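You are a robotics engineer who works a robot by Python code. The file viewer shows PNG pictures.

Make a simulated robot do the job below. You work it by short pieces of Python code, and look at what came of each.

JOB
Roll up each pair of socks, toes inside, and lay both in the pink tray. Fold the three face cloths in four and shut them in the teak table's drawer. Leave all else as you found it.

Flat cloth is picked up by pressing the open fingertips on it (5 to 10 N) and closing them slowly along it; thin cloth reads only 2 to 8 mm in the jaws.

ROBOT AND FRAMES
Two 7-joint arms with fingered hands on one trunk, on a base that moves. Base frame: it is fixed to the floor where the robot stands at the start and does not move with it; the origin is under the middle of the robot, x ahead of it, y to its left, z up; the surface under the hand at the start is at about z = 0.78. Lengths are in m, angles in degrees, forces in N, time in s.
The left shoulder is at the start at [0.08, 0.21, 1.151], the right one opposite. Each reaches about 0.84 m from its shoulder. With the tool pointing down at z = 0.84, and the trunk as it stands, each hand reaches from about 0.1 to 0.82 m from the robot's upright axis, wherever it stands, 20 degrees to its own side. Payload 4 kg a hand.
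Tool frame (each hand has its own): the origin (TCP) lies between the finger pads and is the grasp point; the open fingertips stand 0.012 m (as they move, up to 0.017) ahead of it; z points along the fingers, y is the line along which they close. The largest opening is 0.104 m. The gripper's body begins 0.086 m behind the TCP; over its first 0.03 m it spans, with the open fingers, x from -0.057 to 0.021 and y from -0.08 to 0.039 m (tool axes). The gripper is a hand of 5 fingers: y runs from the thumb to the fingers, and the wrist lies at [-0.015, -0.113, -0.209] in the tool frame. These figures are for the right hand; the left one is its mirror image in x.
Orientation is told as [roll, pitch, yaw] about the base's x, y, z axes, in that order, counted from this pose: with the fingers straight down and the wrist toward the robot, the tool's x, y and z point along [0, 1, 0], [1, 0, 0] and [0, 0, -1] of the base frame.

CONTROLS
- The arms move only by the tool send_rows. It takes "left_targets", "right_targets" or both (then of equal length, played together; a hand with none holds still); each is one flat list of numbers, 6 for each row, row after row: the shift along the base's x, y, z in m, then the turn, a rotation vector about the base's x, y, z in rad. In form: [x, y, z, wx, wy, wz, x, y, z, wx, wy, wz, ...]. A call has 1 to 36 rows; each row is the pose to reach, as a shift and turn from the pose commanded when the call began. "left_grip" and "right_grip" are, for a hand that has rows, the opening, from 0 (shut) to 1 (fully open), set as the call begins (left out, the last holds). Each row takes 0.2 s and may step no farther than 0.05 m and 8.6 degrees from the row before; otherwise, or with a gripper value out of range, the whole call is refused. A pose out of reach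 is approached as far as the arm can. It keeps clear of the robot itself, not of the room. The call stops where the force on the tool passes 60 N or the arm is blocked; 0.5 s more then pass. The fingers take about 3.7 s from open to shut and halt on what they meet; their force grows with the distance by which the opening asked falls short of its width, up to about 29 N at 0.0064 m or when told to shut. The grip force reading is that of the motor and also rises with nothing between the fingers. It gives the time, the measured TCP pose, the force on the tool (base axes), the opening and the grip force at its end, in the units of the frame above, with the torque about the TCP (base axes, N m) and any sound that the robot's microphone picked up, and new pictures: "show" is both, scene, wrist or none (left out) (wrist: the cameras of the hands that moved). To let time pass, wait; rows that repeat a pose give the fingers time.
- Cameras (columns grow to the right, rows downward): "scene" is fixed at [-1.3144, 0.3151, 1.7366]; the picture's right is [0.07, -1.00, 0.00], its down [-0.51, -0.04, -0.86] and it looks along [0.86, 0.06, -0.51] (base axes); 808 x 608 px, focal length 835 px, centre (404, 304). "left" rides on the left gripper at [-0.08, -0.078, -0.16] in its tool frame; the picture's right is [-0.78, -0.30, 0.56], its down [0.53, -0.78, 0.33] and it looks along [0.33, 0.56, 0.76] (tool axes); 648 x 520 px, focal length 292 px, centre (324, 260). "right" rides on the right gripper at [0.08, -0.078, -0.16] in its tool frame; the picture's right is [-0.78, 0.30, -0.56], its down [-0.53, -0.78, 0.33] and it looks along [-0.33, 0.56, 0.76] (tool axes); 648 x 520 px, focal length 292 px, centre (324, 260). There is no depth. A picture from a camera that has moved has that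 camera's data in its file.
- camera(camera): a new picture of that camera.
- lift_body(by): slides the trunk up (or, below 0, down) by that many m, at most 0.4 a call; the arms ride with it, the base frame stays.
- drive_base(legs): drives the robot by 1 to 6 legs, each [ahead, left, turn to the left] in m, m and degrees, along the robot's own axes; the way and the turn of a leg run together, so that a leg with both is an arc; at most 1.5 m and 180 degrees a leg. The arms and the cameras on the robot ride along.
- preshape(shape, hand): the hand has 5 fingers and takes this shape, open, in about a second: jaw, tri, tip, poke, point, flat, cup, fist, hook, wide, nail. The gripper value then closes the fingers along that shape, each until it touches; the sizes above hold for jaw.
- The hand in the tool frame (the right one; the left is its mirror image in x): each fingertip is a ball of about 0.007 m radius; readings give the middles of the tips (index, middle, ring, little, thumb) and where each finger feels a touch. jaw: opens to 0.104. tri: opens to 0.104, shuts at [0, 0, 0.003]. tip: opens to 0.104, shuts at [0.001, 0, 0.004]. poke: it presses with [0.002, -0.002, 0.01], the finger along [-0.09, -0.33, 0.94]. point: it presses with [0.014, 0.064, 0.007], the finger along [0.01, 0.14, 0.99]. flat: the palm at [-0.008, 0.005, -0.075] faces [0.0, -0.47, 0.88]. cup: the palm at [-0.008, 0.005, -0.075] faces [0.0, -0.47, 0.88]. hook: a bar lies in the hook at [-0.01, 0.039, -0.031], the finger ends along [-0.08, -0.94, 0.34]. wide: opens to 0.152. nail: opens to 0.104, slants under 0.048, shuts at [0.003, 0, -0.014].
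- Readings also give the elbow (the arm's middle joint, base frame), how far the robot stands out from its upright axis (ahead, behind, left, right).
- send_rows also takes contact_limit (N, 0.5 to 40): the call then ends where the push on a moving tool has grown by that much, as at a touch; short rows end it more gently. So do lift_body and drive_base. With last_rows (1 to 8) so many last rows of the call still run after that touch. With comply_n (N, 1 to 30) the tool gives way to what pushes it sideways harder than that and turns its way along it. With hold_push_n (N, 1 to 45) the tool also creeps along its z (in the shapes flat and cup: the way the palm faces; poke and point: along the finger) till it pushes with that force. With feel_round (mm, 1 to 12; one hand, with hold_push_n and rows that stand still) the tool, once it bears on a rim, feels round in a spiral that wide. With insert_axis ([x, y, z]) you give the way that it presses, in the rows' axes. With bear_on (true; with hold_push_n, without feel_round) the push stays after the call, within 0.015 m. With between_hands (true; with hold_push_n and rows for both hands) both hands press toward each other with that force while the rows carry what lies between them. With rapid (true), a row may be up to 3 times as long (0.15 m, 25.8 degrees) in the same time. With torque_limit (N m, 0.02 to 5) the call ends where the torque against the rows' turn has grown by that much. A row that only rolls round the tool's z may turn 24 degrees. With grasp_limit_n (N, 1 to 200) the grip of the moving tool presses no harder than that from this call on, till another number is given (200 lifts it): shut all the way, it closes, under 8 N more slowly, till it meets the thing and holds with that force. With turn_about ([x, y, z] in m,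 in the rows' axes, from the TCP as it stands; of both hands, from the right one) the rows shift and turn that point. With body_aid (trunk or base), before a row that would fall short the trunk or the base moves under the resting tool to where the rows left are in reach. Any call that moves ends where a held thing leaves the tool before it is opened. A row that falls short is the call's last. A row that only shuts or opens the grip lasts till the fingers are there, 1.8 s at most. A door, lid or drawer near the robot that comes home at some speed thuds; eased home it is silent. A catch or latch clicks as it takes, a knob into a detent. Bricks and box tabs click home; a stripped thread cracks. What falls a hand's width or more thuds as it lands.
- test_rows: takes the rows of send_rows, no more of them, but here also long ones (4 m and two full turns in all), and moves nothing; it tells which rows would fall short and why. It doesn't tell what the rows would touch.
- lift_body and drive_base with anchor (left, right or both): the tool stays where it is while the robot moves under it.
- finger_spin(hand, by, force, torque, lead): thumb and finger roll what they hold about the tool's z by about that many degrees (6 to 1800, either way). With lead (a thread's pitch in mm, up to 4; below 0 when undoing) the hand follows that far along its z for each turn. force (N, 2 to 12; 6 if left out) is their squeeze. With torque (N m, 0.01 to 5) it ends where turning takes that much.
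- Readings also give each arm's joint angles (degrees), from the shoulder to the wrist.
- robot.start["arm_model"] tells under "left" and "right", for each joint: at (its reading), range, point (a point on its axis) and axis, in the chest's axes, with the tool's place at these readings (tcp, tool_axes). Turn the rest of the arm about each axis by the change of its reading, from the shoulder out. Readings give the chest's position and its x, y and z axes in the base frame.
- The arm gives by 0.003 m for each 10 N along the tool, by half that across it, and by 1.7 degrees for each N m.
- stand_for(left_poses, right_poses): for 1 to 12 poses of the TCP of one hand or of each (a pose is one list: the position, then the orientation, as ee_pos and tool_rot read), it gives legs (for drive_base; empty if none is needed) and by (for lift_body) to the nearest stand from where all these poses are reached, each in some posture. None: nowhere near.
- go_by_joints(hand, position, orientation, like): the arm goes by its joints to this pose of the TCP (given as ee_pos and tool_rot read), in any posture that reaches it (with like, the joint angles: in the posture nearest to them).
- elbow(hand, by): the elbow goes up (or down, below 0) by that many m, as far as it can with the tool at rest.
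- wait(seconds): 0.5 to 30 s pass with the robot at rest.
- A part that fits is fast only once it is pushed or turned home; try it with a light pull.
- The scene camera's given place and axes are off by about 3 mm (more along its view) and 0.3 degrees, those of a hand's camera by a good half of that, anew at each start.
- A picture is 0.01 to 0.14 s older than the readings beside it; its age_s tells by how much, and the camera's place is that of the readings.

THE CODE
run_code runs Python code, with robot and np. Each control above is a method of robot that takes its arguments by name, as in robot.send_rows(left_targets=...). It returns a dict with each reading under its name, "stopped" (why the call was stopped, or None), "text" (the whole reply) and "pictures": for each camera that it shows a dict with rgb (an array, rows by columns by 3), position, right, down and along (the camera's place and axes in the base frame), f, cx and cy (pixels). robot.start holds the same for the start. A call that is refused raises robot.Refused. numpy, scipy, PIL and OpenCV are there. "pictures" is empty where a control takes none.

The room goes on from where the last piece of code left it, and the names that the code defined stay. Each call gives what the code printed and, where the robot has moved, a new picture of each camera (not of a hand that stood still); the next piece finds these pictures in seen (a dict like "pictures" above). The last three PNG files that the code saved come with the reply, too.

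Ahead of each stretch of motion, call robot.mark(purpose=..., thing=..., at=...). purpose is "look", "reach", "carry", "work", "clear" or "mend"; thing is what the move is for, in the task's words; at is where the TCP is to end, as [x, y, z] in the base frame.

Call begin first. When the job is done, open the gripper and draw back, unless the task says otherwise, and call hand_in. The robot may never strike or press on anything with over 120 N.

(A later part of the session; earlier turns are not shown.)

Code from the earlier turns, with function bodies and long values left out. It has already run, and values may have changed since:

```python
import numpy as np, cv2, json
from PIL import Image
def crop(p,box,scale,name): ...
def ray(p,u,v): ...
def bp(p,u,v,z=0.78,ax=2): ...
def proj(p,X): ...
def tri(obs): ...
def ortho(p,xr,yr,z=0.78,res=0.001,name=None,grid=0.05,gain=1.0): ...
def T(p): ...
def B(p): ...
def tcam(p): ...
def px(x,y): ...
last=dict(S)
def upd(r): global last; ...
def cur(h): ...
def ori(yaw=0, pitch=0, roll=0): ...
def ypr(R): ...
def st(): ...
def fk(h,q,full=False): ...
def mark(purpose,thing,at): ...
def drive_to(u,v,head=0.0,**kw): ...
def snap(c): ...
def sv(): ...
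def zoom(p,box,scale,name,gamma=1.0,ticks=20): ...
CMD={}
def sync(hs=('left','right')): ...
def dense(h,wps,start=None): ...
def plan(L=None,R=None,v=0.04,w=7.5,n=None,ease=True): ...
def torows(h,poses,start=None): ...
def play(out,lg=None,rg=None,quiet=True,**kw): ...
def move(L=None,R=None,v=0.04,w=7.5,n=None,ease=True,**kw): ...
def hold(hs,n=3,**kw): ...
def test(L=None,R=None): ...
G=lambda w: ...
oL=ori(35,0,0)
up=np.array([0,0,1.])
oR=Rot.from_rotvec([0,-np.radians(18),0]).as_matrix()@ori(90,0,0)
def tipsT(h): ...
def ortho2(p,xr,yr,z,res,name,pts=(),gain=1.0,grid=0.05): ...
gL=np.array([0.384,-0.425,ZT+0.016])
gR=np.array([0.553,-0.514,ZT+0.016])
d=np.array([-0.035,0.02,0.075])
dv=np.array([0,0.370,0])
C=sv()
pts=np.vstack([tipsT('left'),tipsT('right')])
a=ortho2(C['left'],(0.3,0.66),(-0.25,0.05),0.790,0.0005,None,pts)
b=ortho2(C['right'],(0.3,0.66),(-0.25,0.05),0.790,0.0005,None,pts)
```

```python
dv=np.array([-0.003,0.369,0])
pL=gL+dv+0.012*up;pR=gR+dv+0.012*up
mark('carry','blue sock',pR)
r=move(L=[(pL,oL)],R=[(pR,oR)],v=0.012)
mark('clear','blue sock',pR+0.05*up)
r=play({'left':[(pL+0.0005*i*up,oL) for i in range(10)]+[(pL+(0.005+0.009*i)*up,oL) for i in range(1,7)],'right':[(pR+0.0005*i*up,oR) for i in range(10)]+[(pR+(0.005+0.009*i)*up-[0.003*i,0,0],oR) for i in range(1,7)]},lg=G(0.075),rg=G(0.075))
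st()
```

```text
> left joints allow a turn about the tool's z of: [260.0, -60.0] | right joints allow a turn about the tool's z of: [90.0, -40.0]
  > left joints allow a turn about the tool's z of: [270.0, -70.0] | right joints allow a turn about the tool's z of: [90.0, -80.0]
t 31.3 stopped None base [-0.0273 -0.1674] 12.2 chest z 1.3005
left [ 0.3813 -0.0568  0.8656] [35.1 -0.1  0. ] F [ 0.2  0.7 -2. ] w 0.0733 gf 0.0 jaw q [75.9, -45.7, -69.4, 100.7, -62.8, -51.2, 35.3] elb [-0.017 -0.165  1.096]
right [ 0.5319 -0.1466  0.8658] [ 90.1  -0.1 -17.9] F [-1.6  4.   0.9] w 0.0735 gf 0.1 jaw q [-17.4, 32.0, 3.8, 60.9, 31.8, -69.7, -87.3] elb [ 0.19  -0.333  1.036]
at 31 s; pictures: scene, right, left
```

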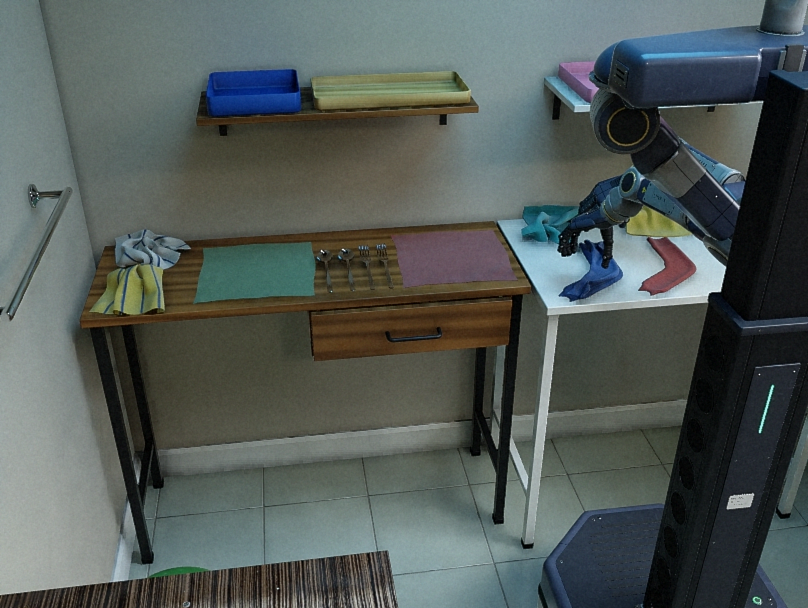

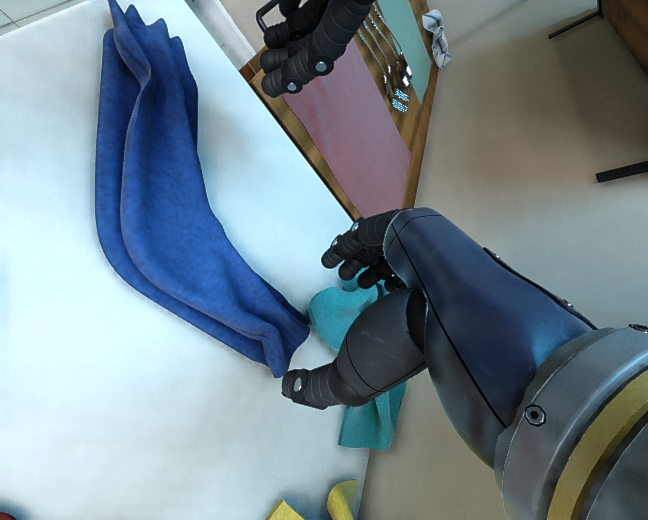

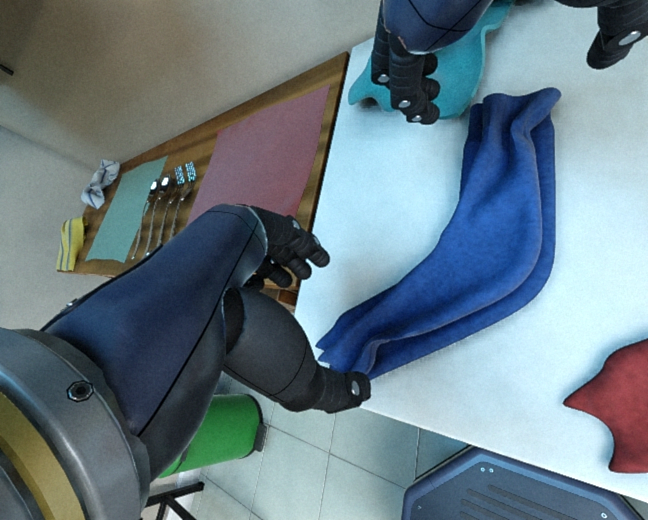

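```python
C=sv()
a=ortho2(C['left'],(0.3,0.66),(-0.25,0.05),0.795,0.0005,None,gain=1.3)
b=ortho2(C['right'],(0.3,0.66),(-0.25,0.05),0.795,0.0005,None,gain=1.3)
Image.fromarray(np.hstack([a,b])).save('a.png')
zoom(C['right'],(60,0,340,400),3,'b.png',0.6)
zoom(C['scene'],(540,220,660,320),9,'c.png',0.6)
```

```text
at 31 s; pictures: a.png, b.png, c.png
```

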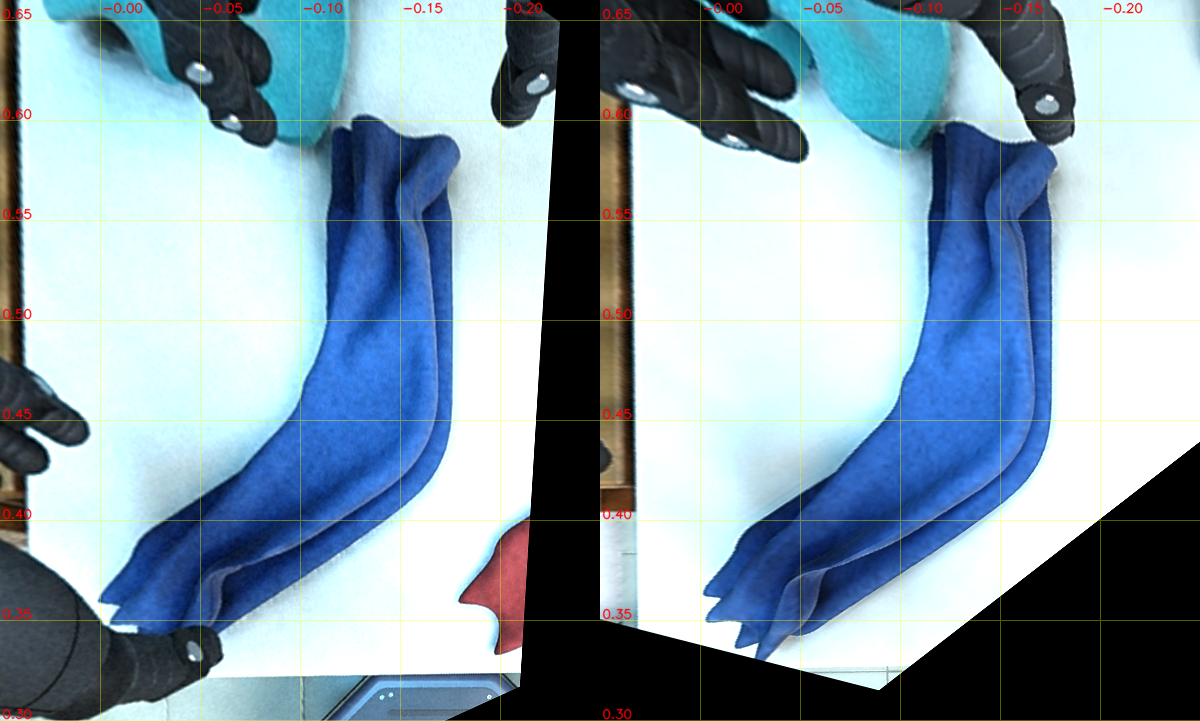

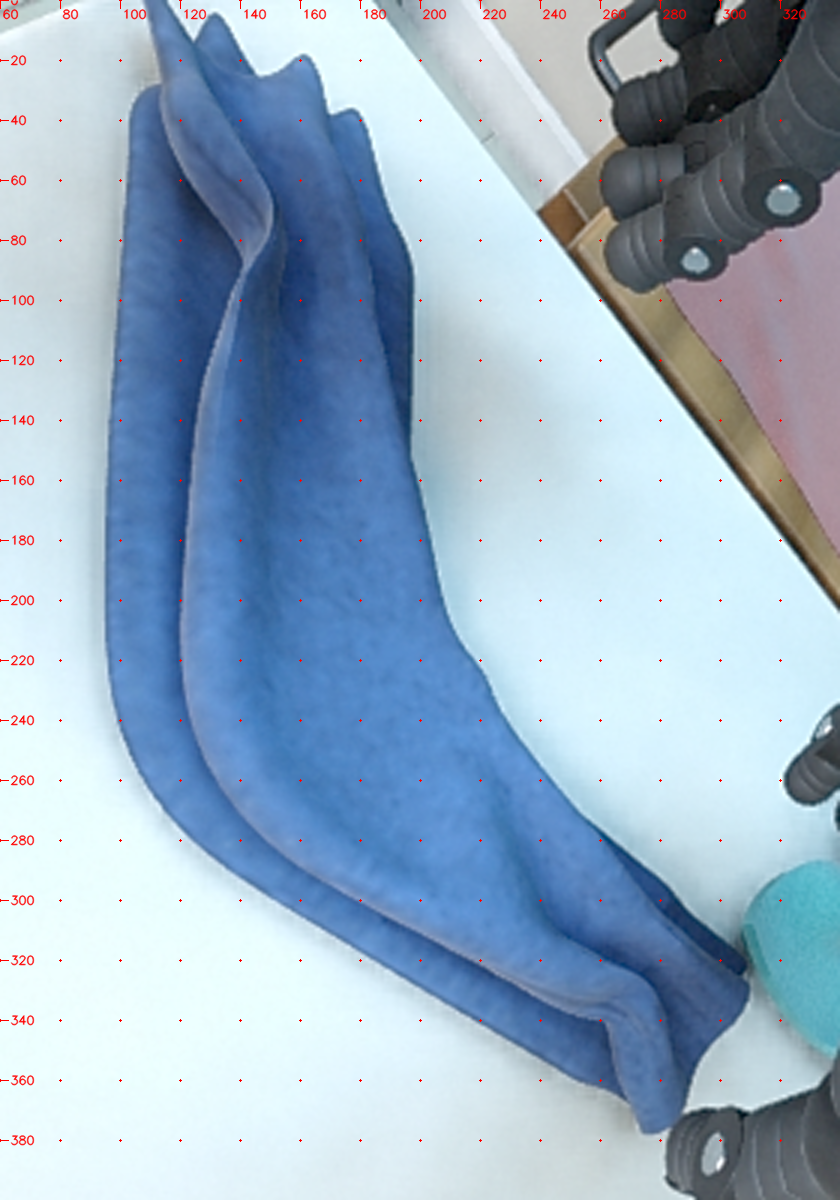

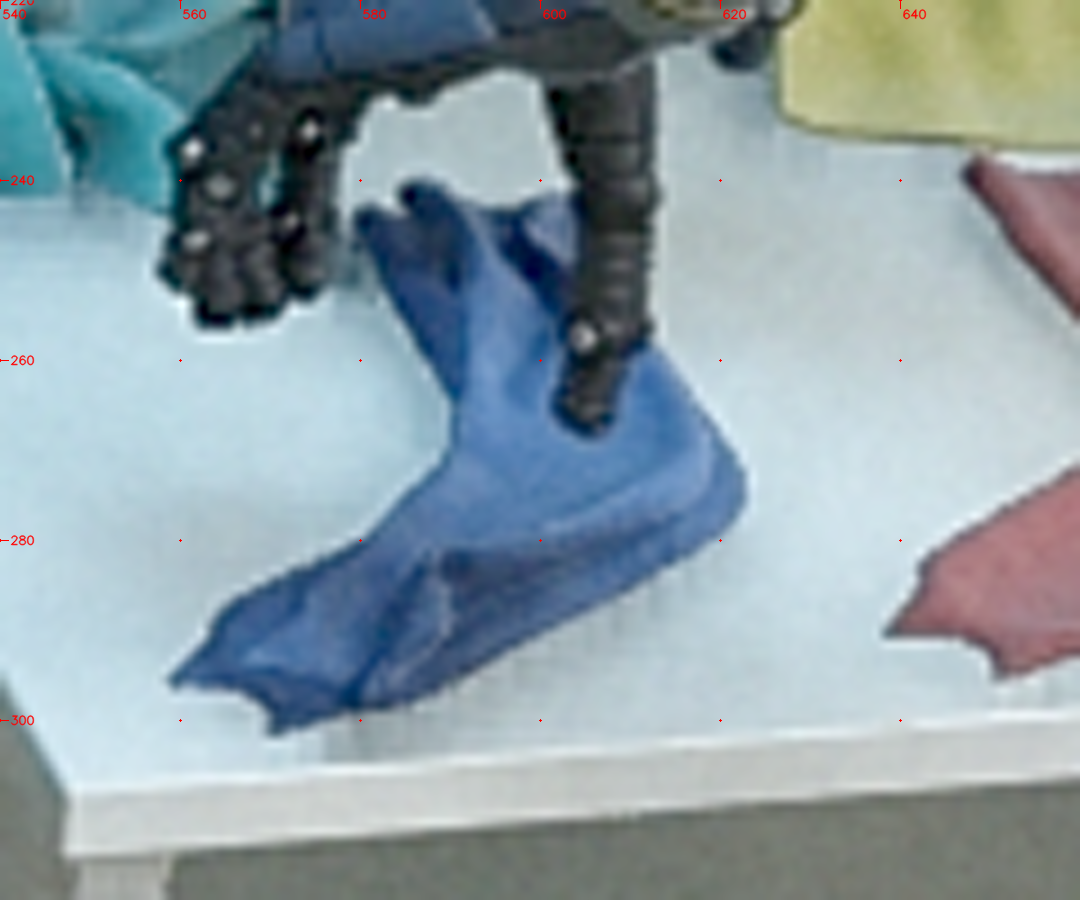

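```python
def fw(yaw): return np.array([np.cos(np.radians(yaw)),np.sin(np.radians(yaw)),0])
def lf(yaw): return fw(yaw+90)
oD=ori(-45,0,0)
fc=np.array([0.392,-0.074,0])
pD=fc-0.053*fw(-45)-0.008*lf(-45);pD[2]=0.825
pW=np.array([0.245,-0.26,0.81]);oW=ori(45,5,0)
test(L=[(pD,oD),(pD-0.03*up,oD),([0.30,-0.02,0.785],ori(-40,55)),([0.35,-0.06,0.81],ori(-40,-50))],R=[([0.36,-0.25,0.88],ori(65)),(pW,oW),(pW,oW),(pW,oW)])
mark('reach','blue socks',pD-0.03*up)
r=move(L=[([0.36,-0.045,0.865],ori(-10)),(pD,oD)],R=[([0.38,-0.25,0.875],ori(65,0,-8)),(pW,oW)],lg=G(0.09),rg=G(0.06))
r=move(L=[(pD-0.036*up,oD)],v=0.012,contact_limit=5)
st();print(tipsT('left'))
Rw=snap('right')
```

```text
every row is in reach
left fingertips at the last pose, as now bent (base frame): [[0.375, -0.001, 0.774], [0.382, 0.014, 0.774], [0.394, 0.027, 0.775], [0.411, 0.035, 0.783], [0.327, 0.03, 0.842]]
right fingertips at the last pose, as now bent (base frame): [[0.314, -0.162, 0.81], [0.328, -0.171, 0.81], [0.342, -0.179, 0.813], [0.354, -0.188, 0.827], [0.271, -0.24, 0.803]]
  > left joints allow a turn about the tool's z of: [200.0, -30.0] | right joints allow a turn about the tool's z of: [30.0, -110.0]
  > left joints allow a turn about the tool's z of: [190.0, -30.0] | stopped in row 5 (left hand): the force on the tool changed by as much as was asked; the commanded pose now lies on the row's line, as far along as the tool got
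t 37.5 stopped stopped in row 5 (left hand): the force on the tool changed by as much as was asked; the commanded pose now lies on the row's line, as far along as the tool got base [-0.0273 -0.1674] 12.2 chest z 1.3015
left [ 0.3487 -0.0428  0.7948] [-44.9   0.3   0. ] F [-1.1 -0.5  0.6] w 0.0888 gf 0.0 jaw q [31.5, -12.5, -24.0, 95.9, 27.3, -63.7, -61.9] elb [-0.02   0.007  1.013]
right [ 0.245  -0.2615  0.8099] [45.2  5.1 -0.3] F [0.2 2.7 1.3] w 0.0596 gf 0.0 jaw q [-12.9, -35.0, 2.8, 109.9, 35.1, -43.4, -53.1] elb [-0.129 -0.418  1.067]
[[ 0.3814 -0.0825  0.7913]
 [ 0.3928 -0.0717  0.7909]
 [ 0.4043 -0.0595  0.7949]
 [ 0.4137 -0.0482  0.8097]
 [ 0.3107 -0.0054  0.7916]]
at 38 s; pictures: scene, right, left
```

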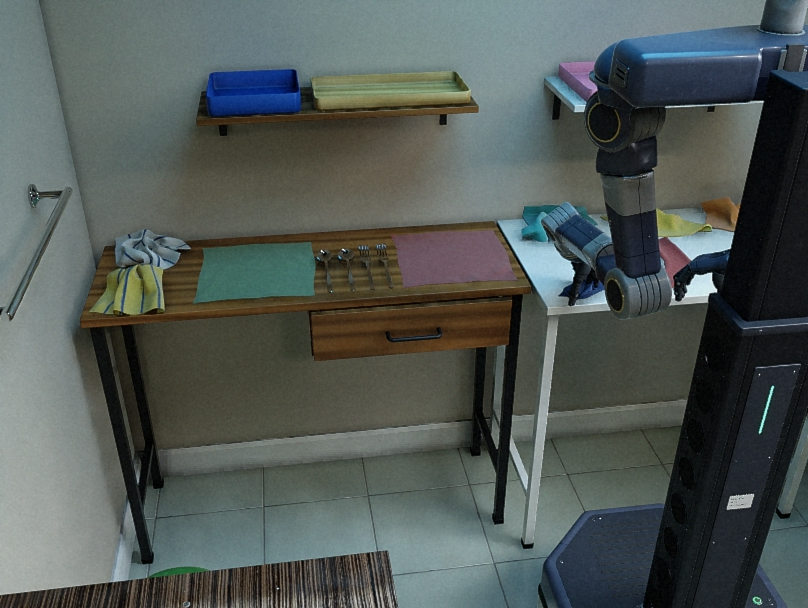

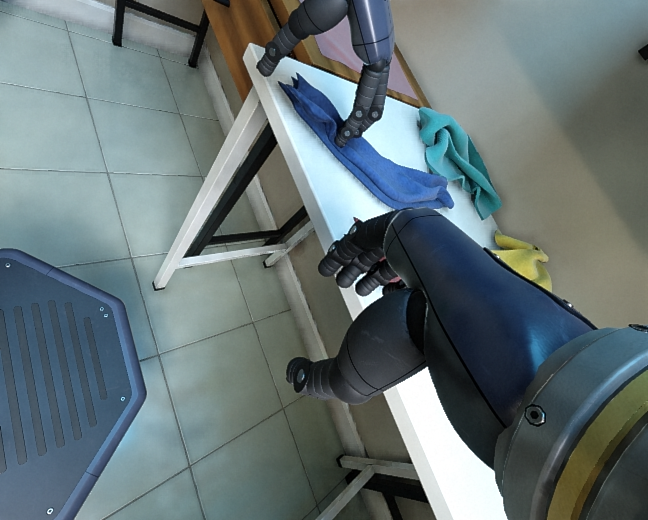

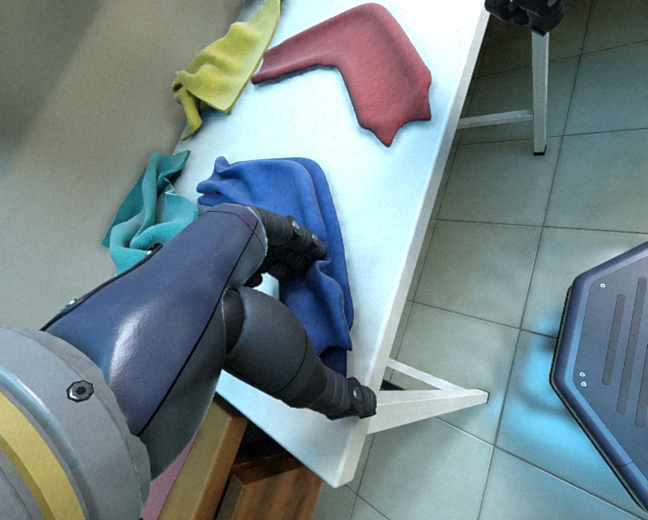

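```python
def vcam(p,at,span=0.25,size=(700,700)):
    o=np.array(p['position']);a=np.array(at)-o;d=np.linalg.norm(a);a/=d
    r_=np.cross(a,[0,0,1.]);r_/=np.linalg.norm(r_);dn=np.cross(a,r_)
    f=size[0]*d/span
    U,V=np.meshgrid(np.arange(size[0])+.5,np.arange(size[1])+.5)
    D=a+((U-size[0]/2)/f)[...,None]*r_+((V-size[1]/2)/f)[...,None]*dn
    uv=proj(p,o+D).astype(np.float32);uv[D@np.array(p['along'])<=0.01]=-100
    im=cv2.remap(np.ascontiguousarray(p['rgb']),uv[...,0]-.5,uv[...,1]-.5,cv2.INTER_CUBIC)
    return dict(rgb=im,position=o,right=r_,down=dn,along=a,f=f,cx=size[0]/2,cy=size[1]/2)
V={}
def views(at,span=0.25,cams=('left','right'),name='a.png',gamma=0.65,C=None,size=(700,700),pts=()):
    C=C or {c:snap(c) for c in cams};ims=[]
    for c in cams:
        V[c]=vcam(C[c],at,span,size);im=(255*(V[c]['rgb']/255.)**gamma).astype(np.uint8)
        for x in range(0,size[0],100):
            cv2.putText(im,str(x),(x+2,12),0,0.4,(255,0,0),1,cv2.LINE_AA)
            for y in range(0,size[1],100): cv2.circle(im,(x,y),2,(255,0,0),-1)
        for y in range(100,size[1],100): cv2.putText(im,str(y),(2,y-3),0,0.4,(255,0,0),1,cv2.LINE_AA)
        for q in pts:
            u,v=proj(V[c],q);cv2.circle(im,(int(u),int(v)),4,(0,255,0),1,cv2.LINE_AA)
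        ims.append(im)
    Image.fromarray(np.hstack(ims)).save(name);return C
p=CMD['left'][0]-0.001*up
q=p+[-0.05,-0.014,0]
mark('work','blue socks',q)
r=move(L=[(p+[-0.002,0,0],oD),(q,ori(-42))],v=0.008)
st();C=views([0.36,-0.07,0.79],0.3)
```

```text
> left joints allow a turn about the tool's z of: [230.0, 0.0]
t 39.8 stopped None base [-0.0273 -0.1674] 12.2 chest z 1.3016
left [ 0.2987 -0.0571  0.7944] [-42.4   0.2  -0.1] F [ 1.6 -0.3  3.4] w 0.0882 gf 0.1 jaw q [30.5, -24.3, -21.2, 102.7, 24.8, -59.8, -63.9] elb [-0.07  -0.021  1.036]
right [ 0.2447 -0.2616  0.8101] [45.2  5.1 -0.3] F [0.2 2.7 1.3] w 0.0596 gf 0.1 jaw q [-12.9, -35.0, 2.8, 109.9, 35.1, -43.4, -53.1] elb [-0.129 -0.418  1.068]
at 40 s; pictures: scene, left, a.png
```

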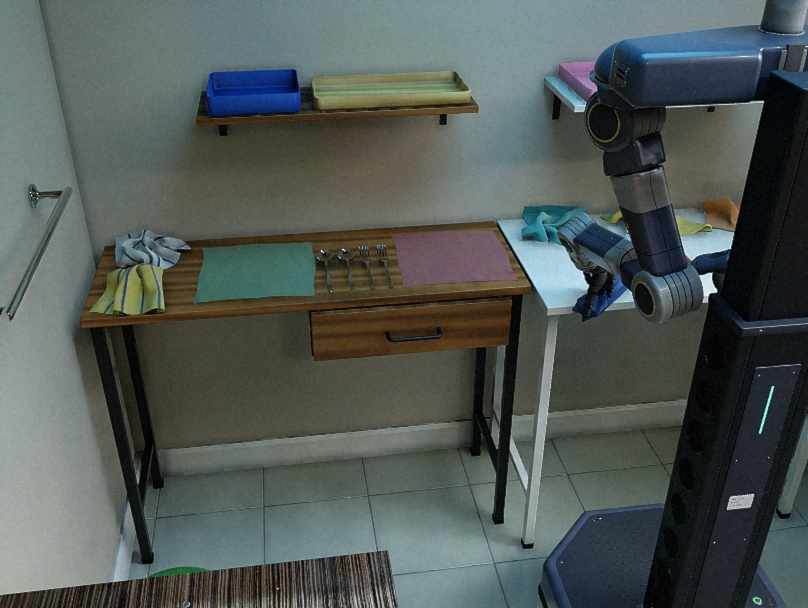

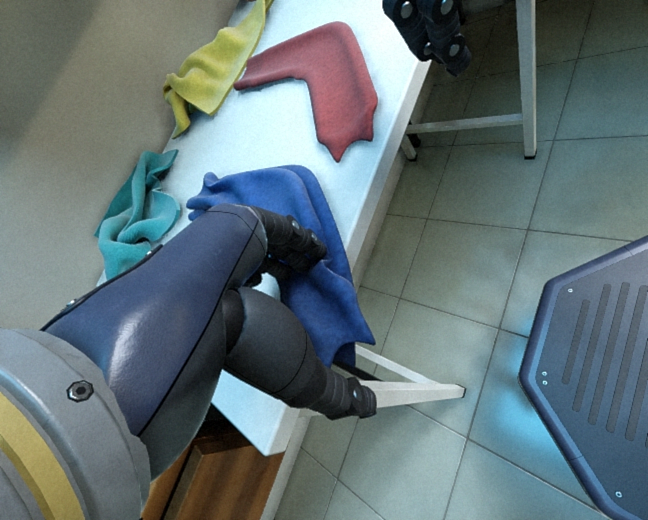

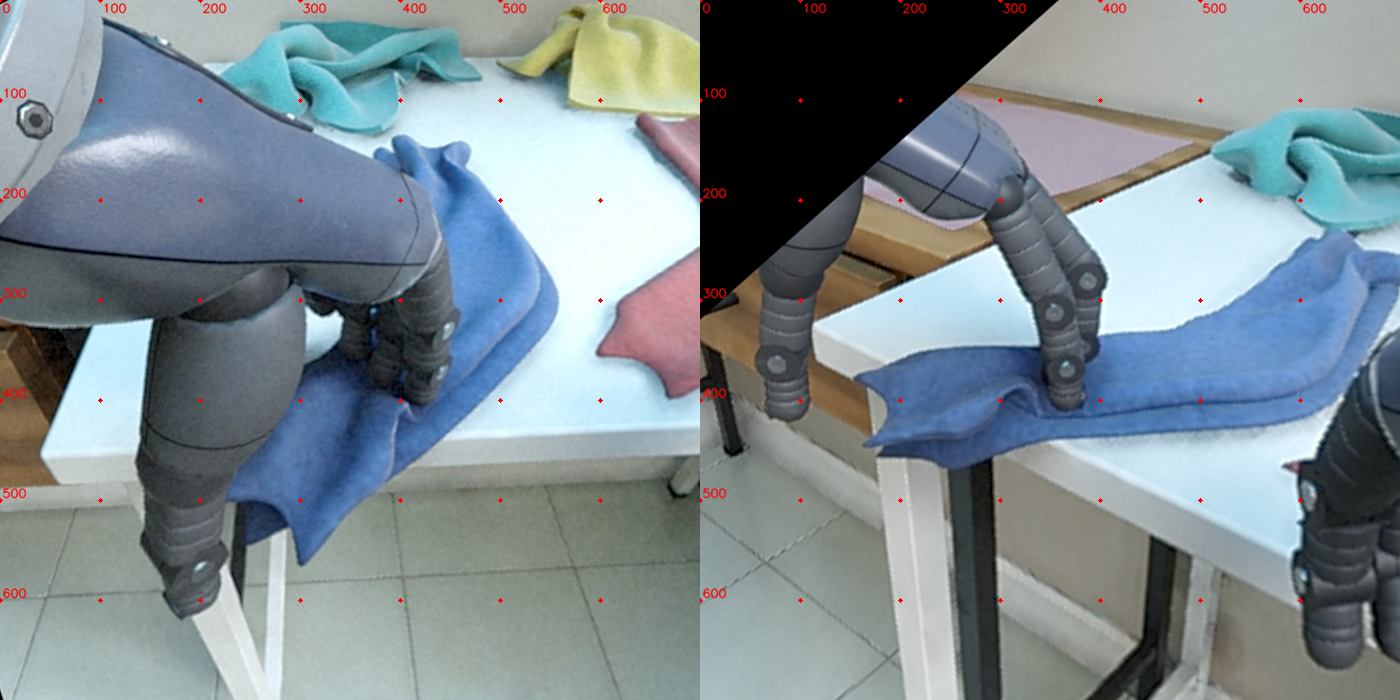

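```python
def t2(a,b,c=('left','right')):
    X,e=tri([(V[c[0]],*a),(V[c[1]],*b)]);print(X,'err %.4f'%max(e));return X
t2((302,563),(164,443));t2((229,497),(155,377))
C=views([0.31,-0.05,0.785],0.15,cams=('left','right','scene'),size=(550,550),gamma=0.5)
ortho2(C['left'],(0.25,0.6),(-0.25,0.05),0.79,0.0005,'b.png',gain=1.3);
```

```text
[ 0.2724 -0.0512  0.7796] err 0.0010
[ 0.2895 -0.0271  0.7919] err 0.0004
at 40 s; pictures: a.png, b.png
```

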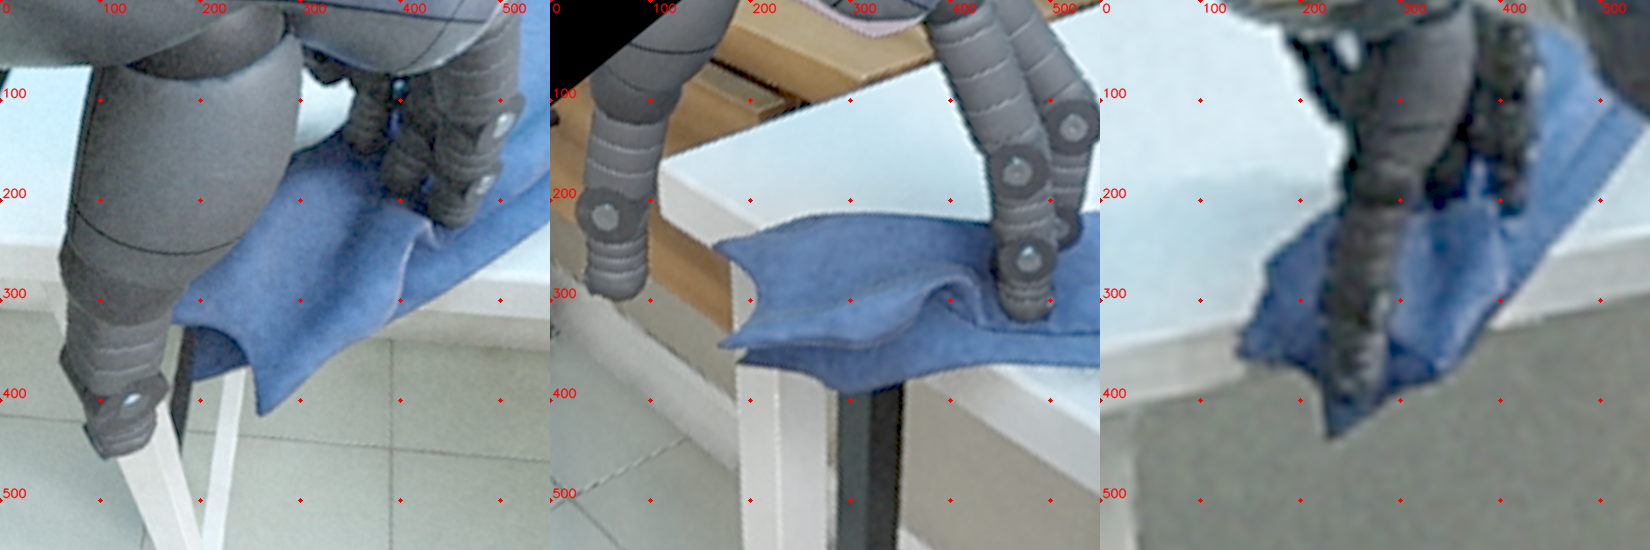

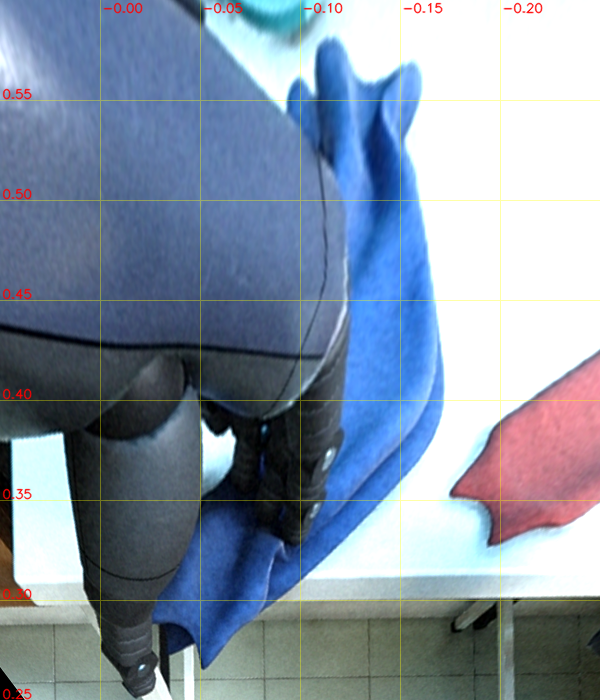

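```python
t2((185,385),(185,362))
YW=-40
def ydir(yaw,p): return np.cos(np.radians(p))*fw(yaw)+np.sin(np.radians(p))*up
def zdir(yaw,p): return np.sin(np.radians(p))*fw(yaw)-np.cos(np.radians(p))*up
Pp=np.array([0.306,-0.053,0.788]); tcp=Pp-0.003*zdir(YW,58)
p0=CMD['left'][0]
wp=[(p0+0.012*up-0.004*fw(YW),ori(-42,6)),(tcp-0.028*fw(YW)+0.012*up,ori(YW,35)),(tcp-0.022*fw(YW),ori(YW,56)),(tcp,ori(YW,58))]
test(L=wp+[(tcp+0.02*fw(YW)+0.02*up,ori(YW,0)),(tcp+0.045*fw(YW)+0.025*up,ori(YW,-50))])
mark('reach','toes of the blue socks',tcp)
r=move(L=wp,v=0.015,lg=G(0.072))
st();C=views([0.31,-0.05,0.785],0.2,pts=tipsT('left'))
```

```text
[ 0.2946 -0.025   0.7484] err 0.0017
every row is in reach
left fingertips at the last pose, as now bent (base frame): [[0.372, -0.025, 0.771], [0.379, -0.01, 0.772], [0.391, 0.003, 0.773], [0.407, 0.011, 0.785], [0.316, 0.011, 0.853]]
  > left joints allow a turn about the tool's z of: [60.0, -20.0]
t 42.8 stopped None base [-0.0273 -0.1674] 12.2 chest z 1.3012
left [ 0.3034 -0.0512  0.7883] [-40.   57.6  -0.1] F [-3.1 -0.6  0.9] w 0.0718 gf 0.2 jaw q [24.6, -17.3, 7.4, 57.4, 108.3, -83.6, -141.2] elb [-0.043 -0.004  1.021]
right [ 0.2448 -0.2615  0.81  ] [45.2  5.1 -0.3] F [0.1 2.8 0.8] w 0.0596 gf 0.1 jaw q [-12.9, -35.1, 2.8, 110.0, 35.1, -43.4, -53.1] elb [-0.129 -0.418  1.067]
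at 43 s; pictures: scene, left, a.png
```

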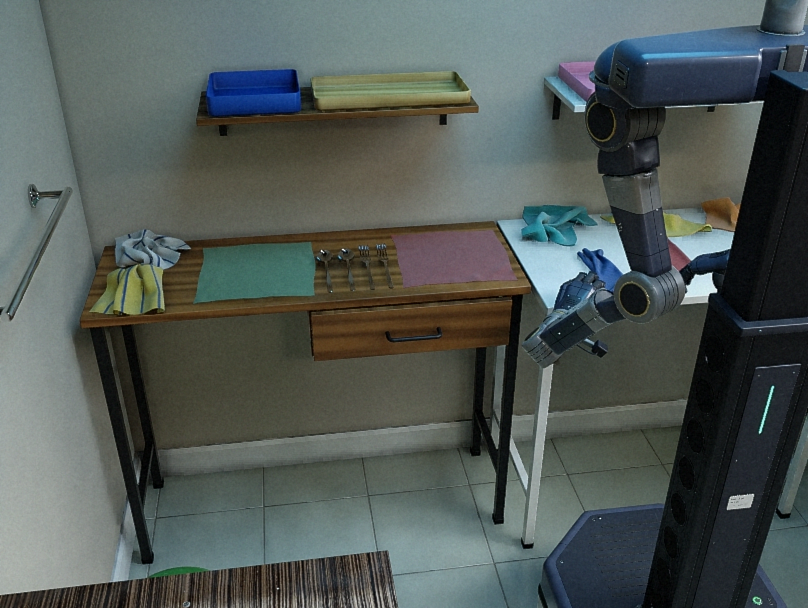

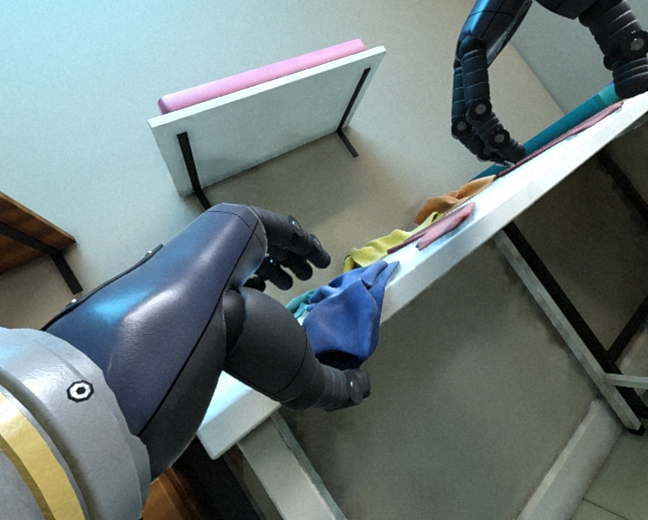

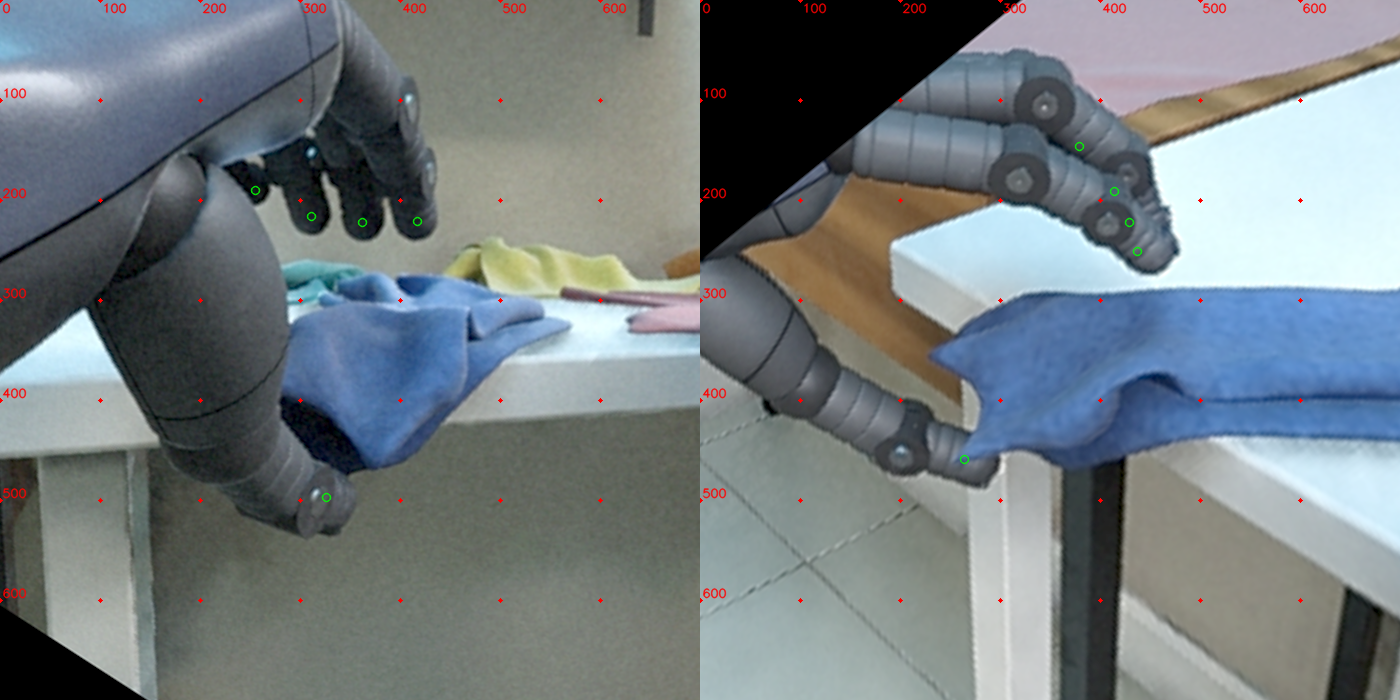

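```python
C=views([0.295,-0.04,0.76],0.1,gamma=0.4,pts=tipsT('left'));print(tipsT('left'))
zoom(snap('scene'),(540,250,660,350),8,'b.png',0.5)
```

```text
[[ 0.3198 -0.0737  0.8222]
 [ 0.3306 -0.0595  0.8223]
 [ 0.3382 -0.045   0.8244]
 [ 0.3404 -0.0276  0.8321]
 [ 0.2873 -0.0376  0.7499]]
at 43 s; pictures: a.png, b.png
```

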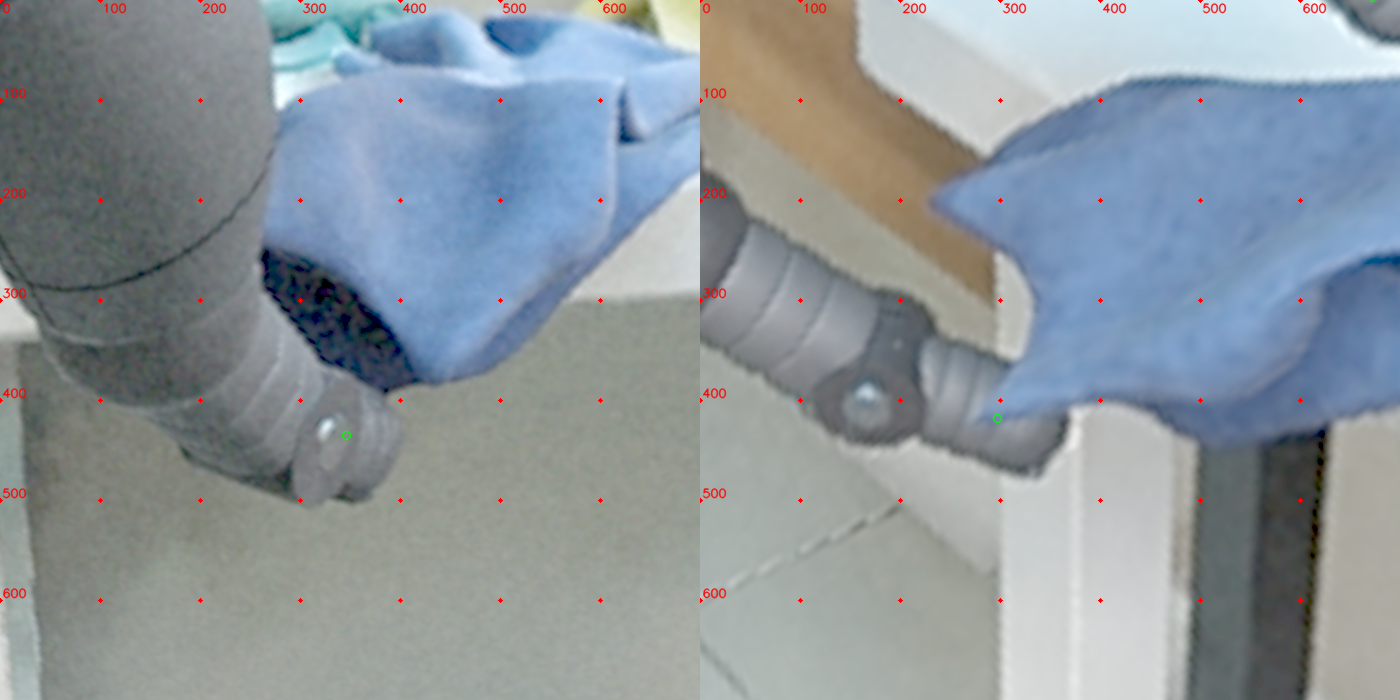

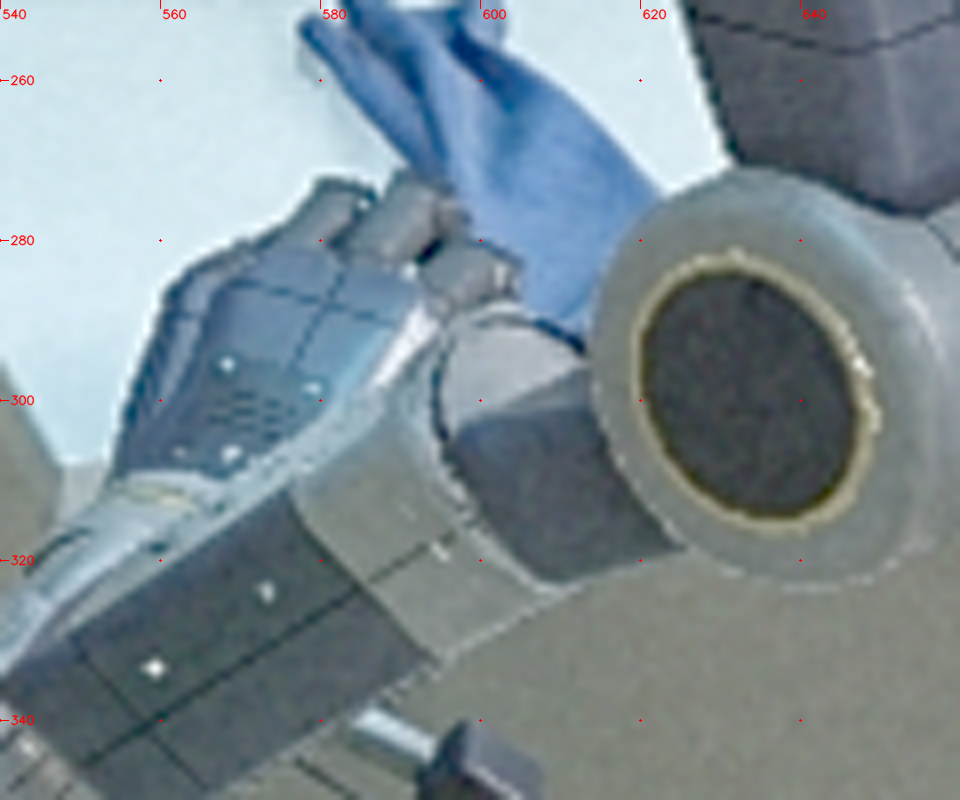

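```python
o=ori(YW,58)
t1=tcp+0.006*fw(YW)-0.012*up; t2_=tcp+0.003*fw(YW)
mark('reach','toes of the blue socks',t2_)
out=plan(L=[(t1,o),(t2_,o)],n=13);out['left']+=[out['left'][-1]]*3
r=play(out,lg=0,grasp_limit_n=10)
st();C=views([0.31,-0.05,0.785],0.16,gamma=0.5)
```

```text
> left joints allow a turn about the tool's z of: [60.0, -20.0]
t 46.5 stopped None base [-0.0273 -0.1674] 12.2 chest z 1.3012
left [ 0.306  -0.0523  0.79  ] [-40.2  57.7   0.2] F [-2.5 -1.7  2.4] w 0.0 gf 9.8 jaw q [24.8, -17.2, 6.8, 57.6, 108.5, -83.2, -141.1] elb [-0.042 -0.004  1.021]
right [ 0.2445 -0.2615  0.8101] [45.2  5.1 -0.3] F [0.2 2.8 0.7] w 0.0596 gf 0.1 jaw q [-12.9, -35.1, 2.8, 110.0, 35.1, -43.4, -53.1] elb [-0.129 -0.418  1.067]
at 47 s; pictures: scene, left, a.png
```

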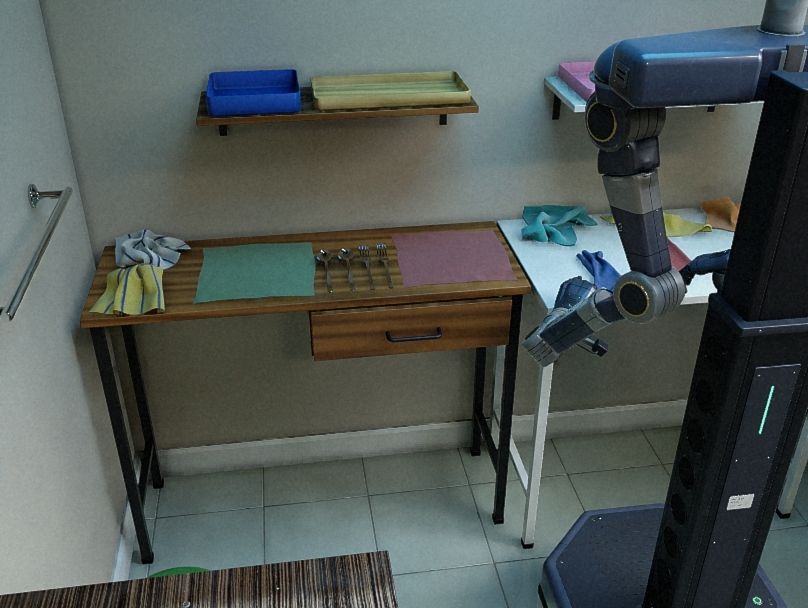

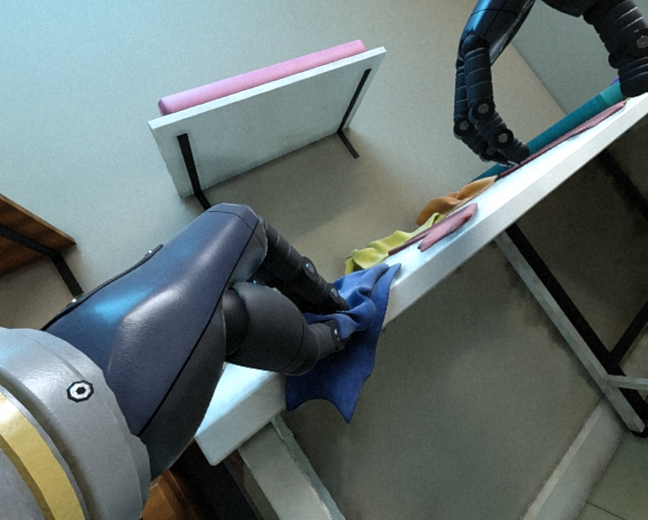

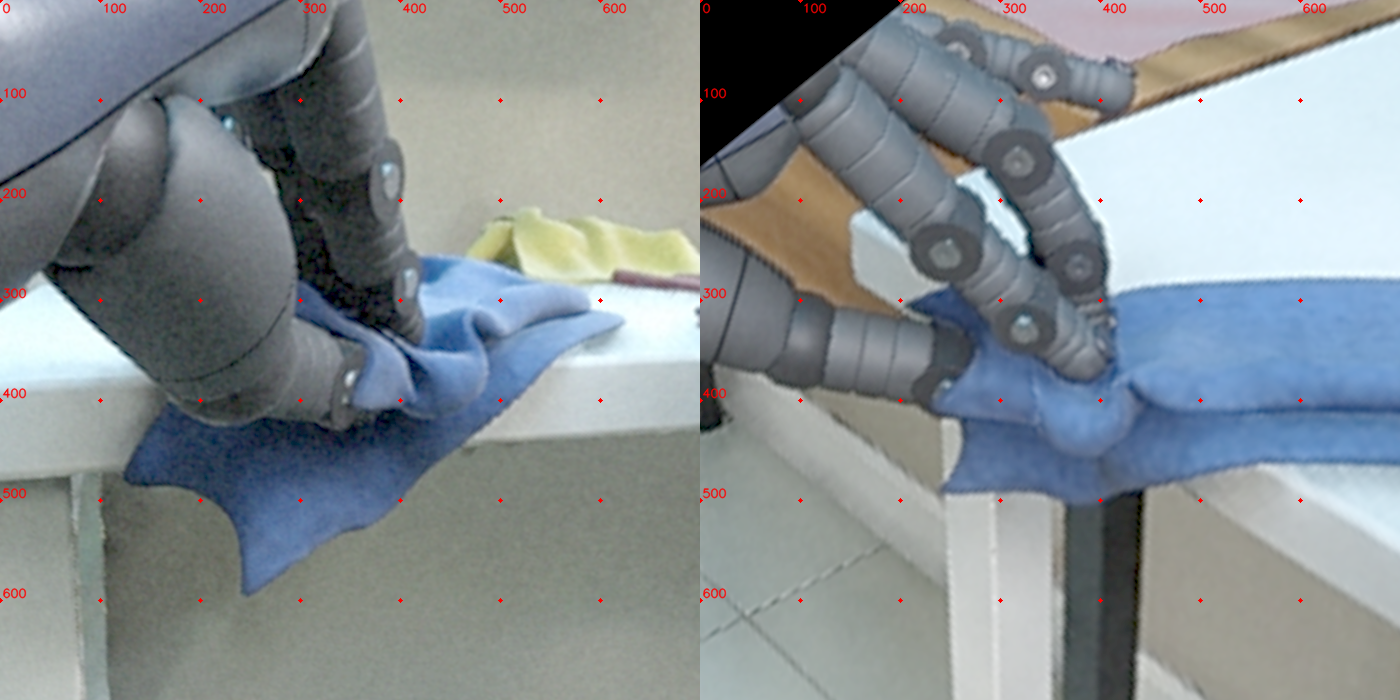

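```python
a=t2((245,595),(243,491))
print(bp(V['left'],124,478,0.755),bp(V['left'],124,478,0.76),bp(V['left'],225,505,0.755))
t2((365,525),(375,505))
print(last['left_fingertips'],tipsT('left'))
```

```text
[ 0.2973 -0.0231  0.7351] err 0.0005
[0.3234 0.0009 0.755 ] [0.3047 0.0008 0.76  ] [ 0.2964 -0.0194  0.755 ]
[ 0.3138 -0.0549  0.7418] err 0.0002
[[-0.0056, 0.0017, 0.0044], [0.0103, 0.0015, 0.0061], [0.0273, -0.0004, -0.0001], [0.043, 0.0438, -0.0126], [0.0012, -0.0121, 0.0043]] [[ 0.3059 -0.0596  0.7891]
 [ 0.3172 -0.0483  0.788 ]
 [ 0.3233 -0.0312  0.7898]
 [ 0.3434 -0.0277  0.8338]
 [ 0.3046 -0.0496  0.7775]]
at 47 s; pictures: none, as the robot has not moved
```

```python
def from_thumb(th,yaw,p,w): return np.array(th)+(w/2+0.0075)*ydir(yaw,p)-0.003*zdir(yaw,p)
def from_fing(f,yaw,p,w): return np.array(f)-(w/2+0.0075)*ydir(yaw,p)-0.004*zdir(yaw,p)
w=0.092
A=[(from_thumb([0.274,-0.016,0.712],YW,66,w),ori(YW,66))]
Bq=[(from_thumb([0.300,-0.032,0.711],YW,66,w),ori(YW,66)),(from_thumb([0.317,-0.042,0.716],YW,66,w),ori(YW,66)),(from_thumb([0.314,-0.042,0.740],YW,66,w),ori(YW,66)),(from_thumb([0.303,-0.040,0.753],YW,64,w),ori(YW,64))]
test(L=A+Bq)
mark('mend','toes of the blue socks',Bq[-1][0])
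p0=CMD['left'][0]
r=move(L=[(p0-0.008*fw(YW)-0.002*up,ori(YW,60))]+A,n=15,lg=G(w))
r=move(L=Bq,v=0.01)
st();C=views([0.31,-0.04,0.77],0.16,gamma=0.5)
```

```text
every row is in reach
left fingertips at the last pose, as now bent (base frame): [[0.324, 0.009, 0.801], [0.333, 0.023, 0.801], [0.336, 0.04, 0.801], [0.35, 0.05, 0.845], [0.322, 0.018, 0.789]]
  > left joints allow a turn about the tool's z of: [20.0, -50.0]
  > left joints allow a turn about the tool's z of: [50.0, -40.0]
t 54.3 stopped None base [-0.0273 -0.1674] 12.2 chest z 1.3012
left [ 0.3192 -0.0542  0.8008] [-40.6  63.7   0.4] F [-1.9 -2.7 -0.4] w 0.0924 gf 0.1 jaw q [19.4, -13.6, 8.2, 52.0, 115.3, -86.4, -144.3] elb [-0.029  0.011  1.014]
right [ 0.2447 -0.2614  0.8101] [45.2  5.1 -0.3] F [0.1 2.8 0.7] w 0.0596 gf 0.0 jaw q [-12.9, -35.1, 2.8, 110.0, 35.1, -43.4, -53.1] elb [-0.129 -0.418  1.067]
at 54 s; pictures: scene, left, a.png
```

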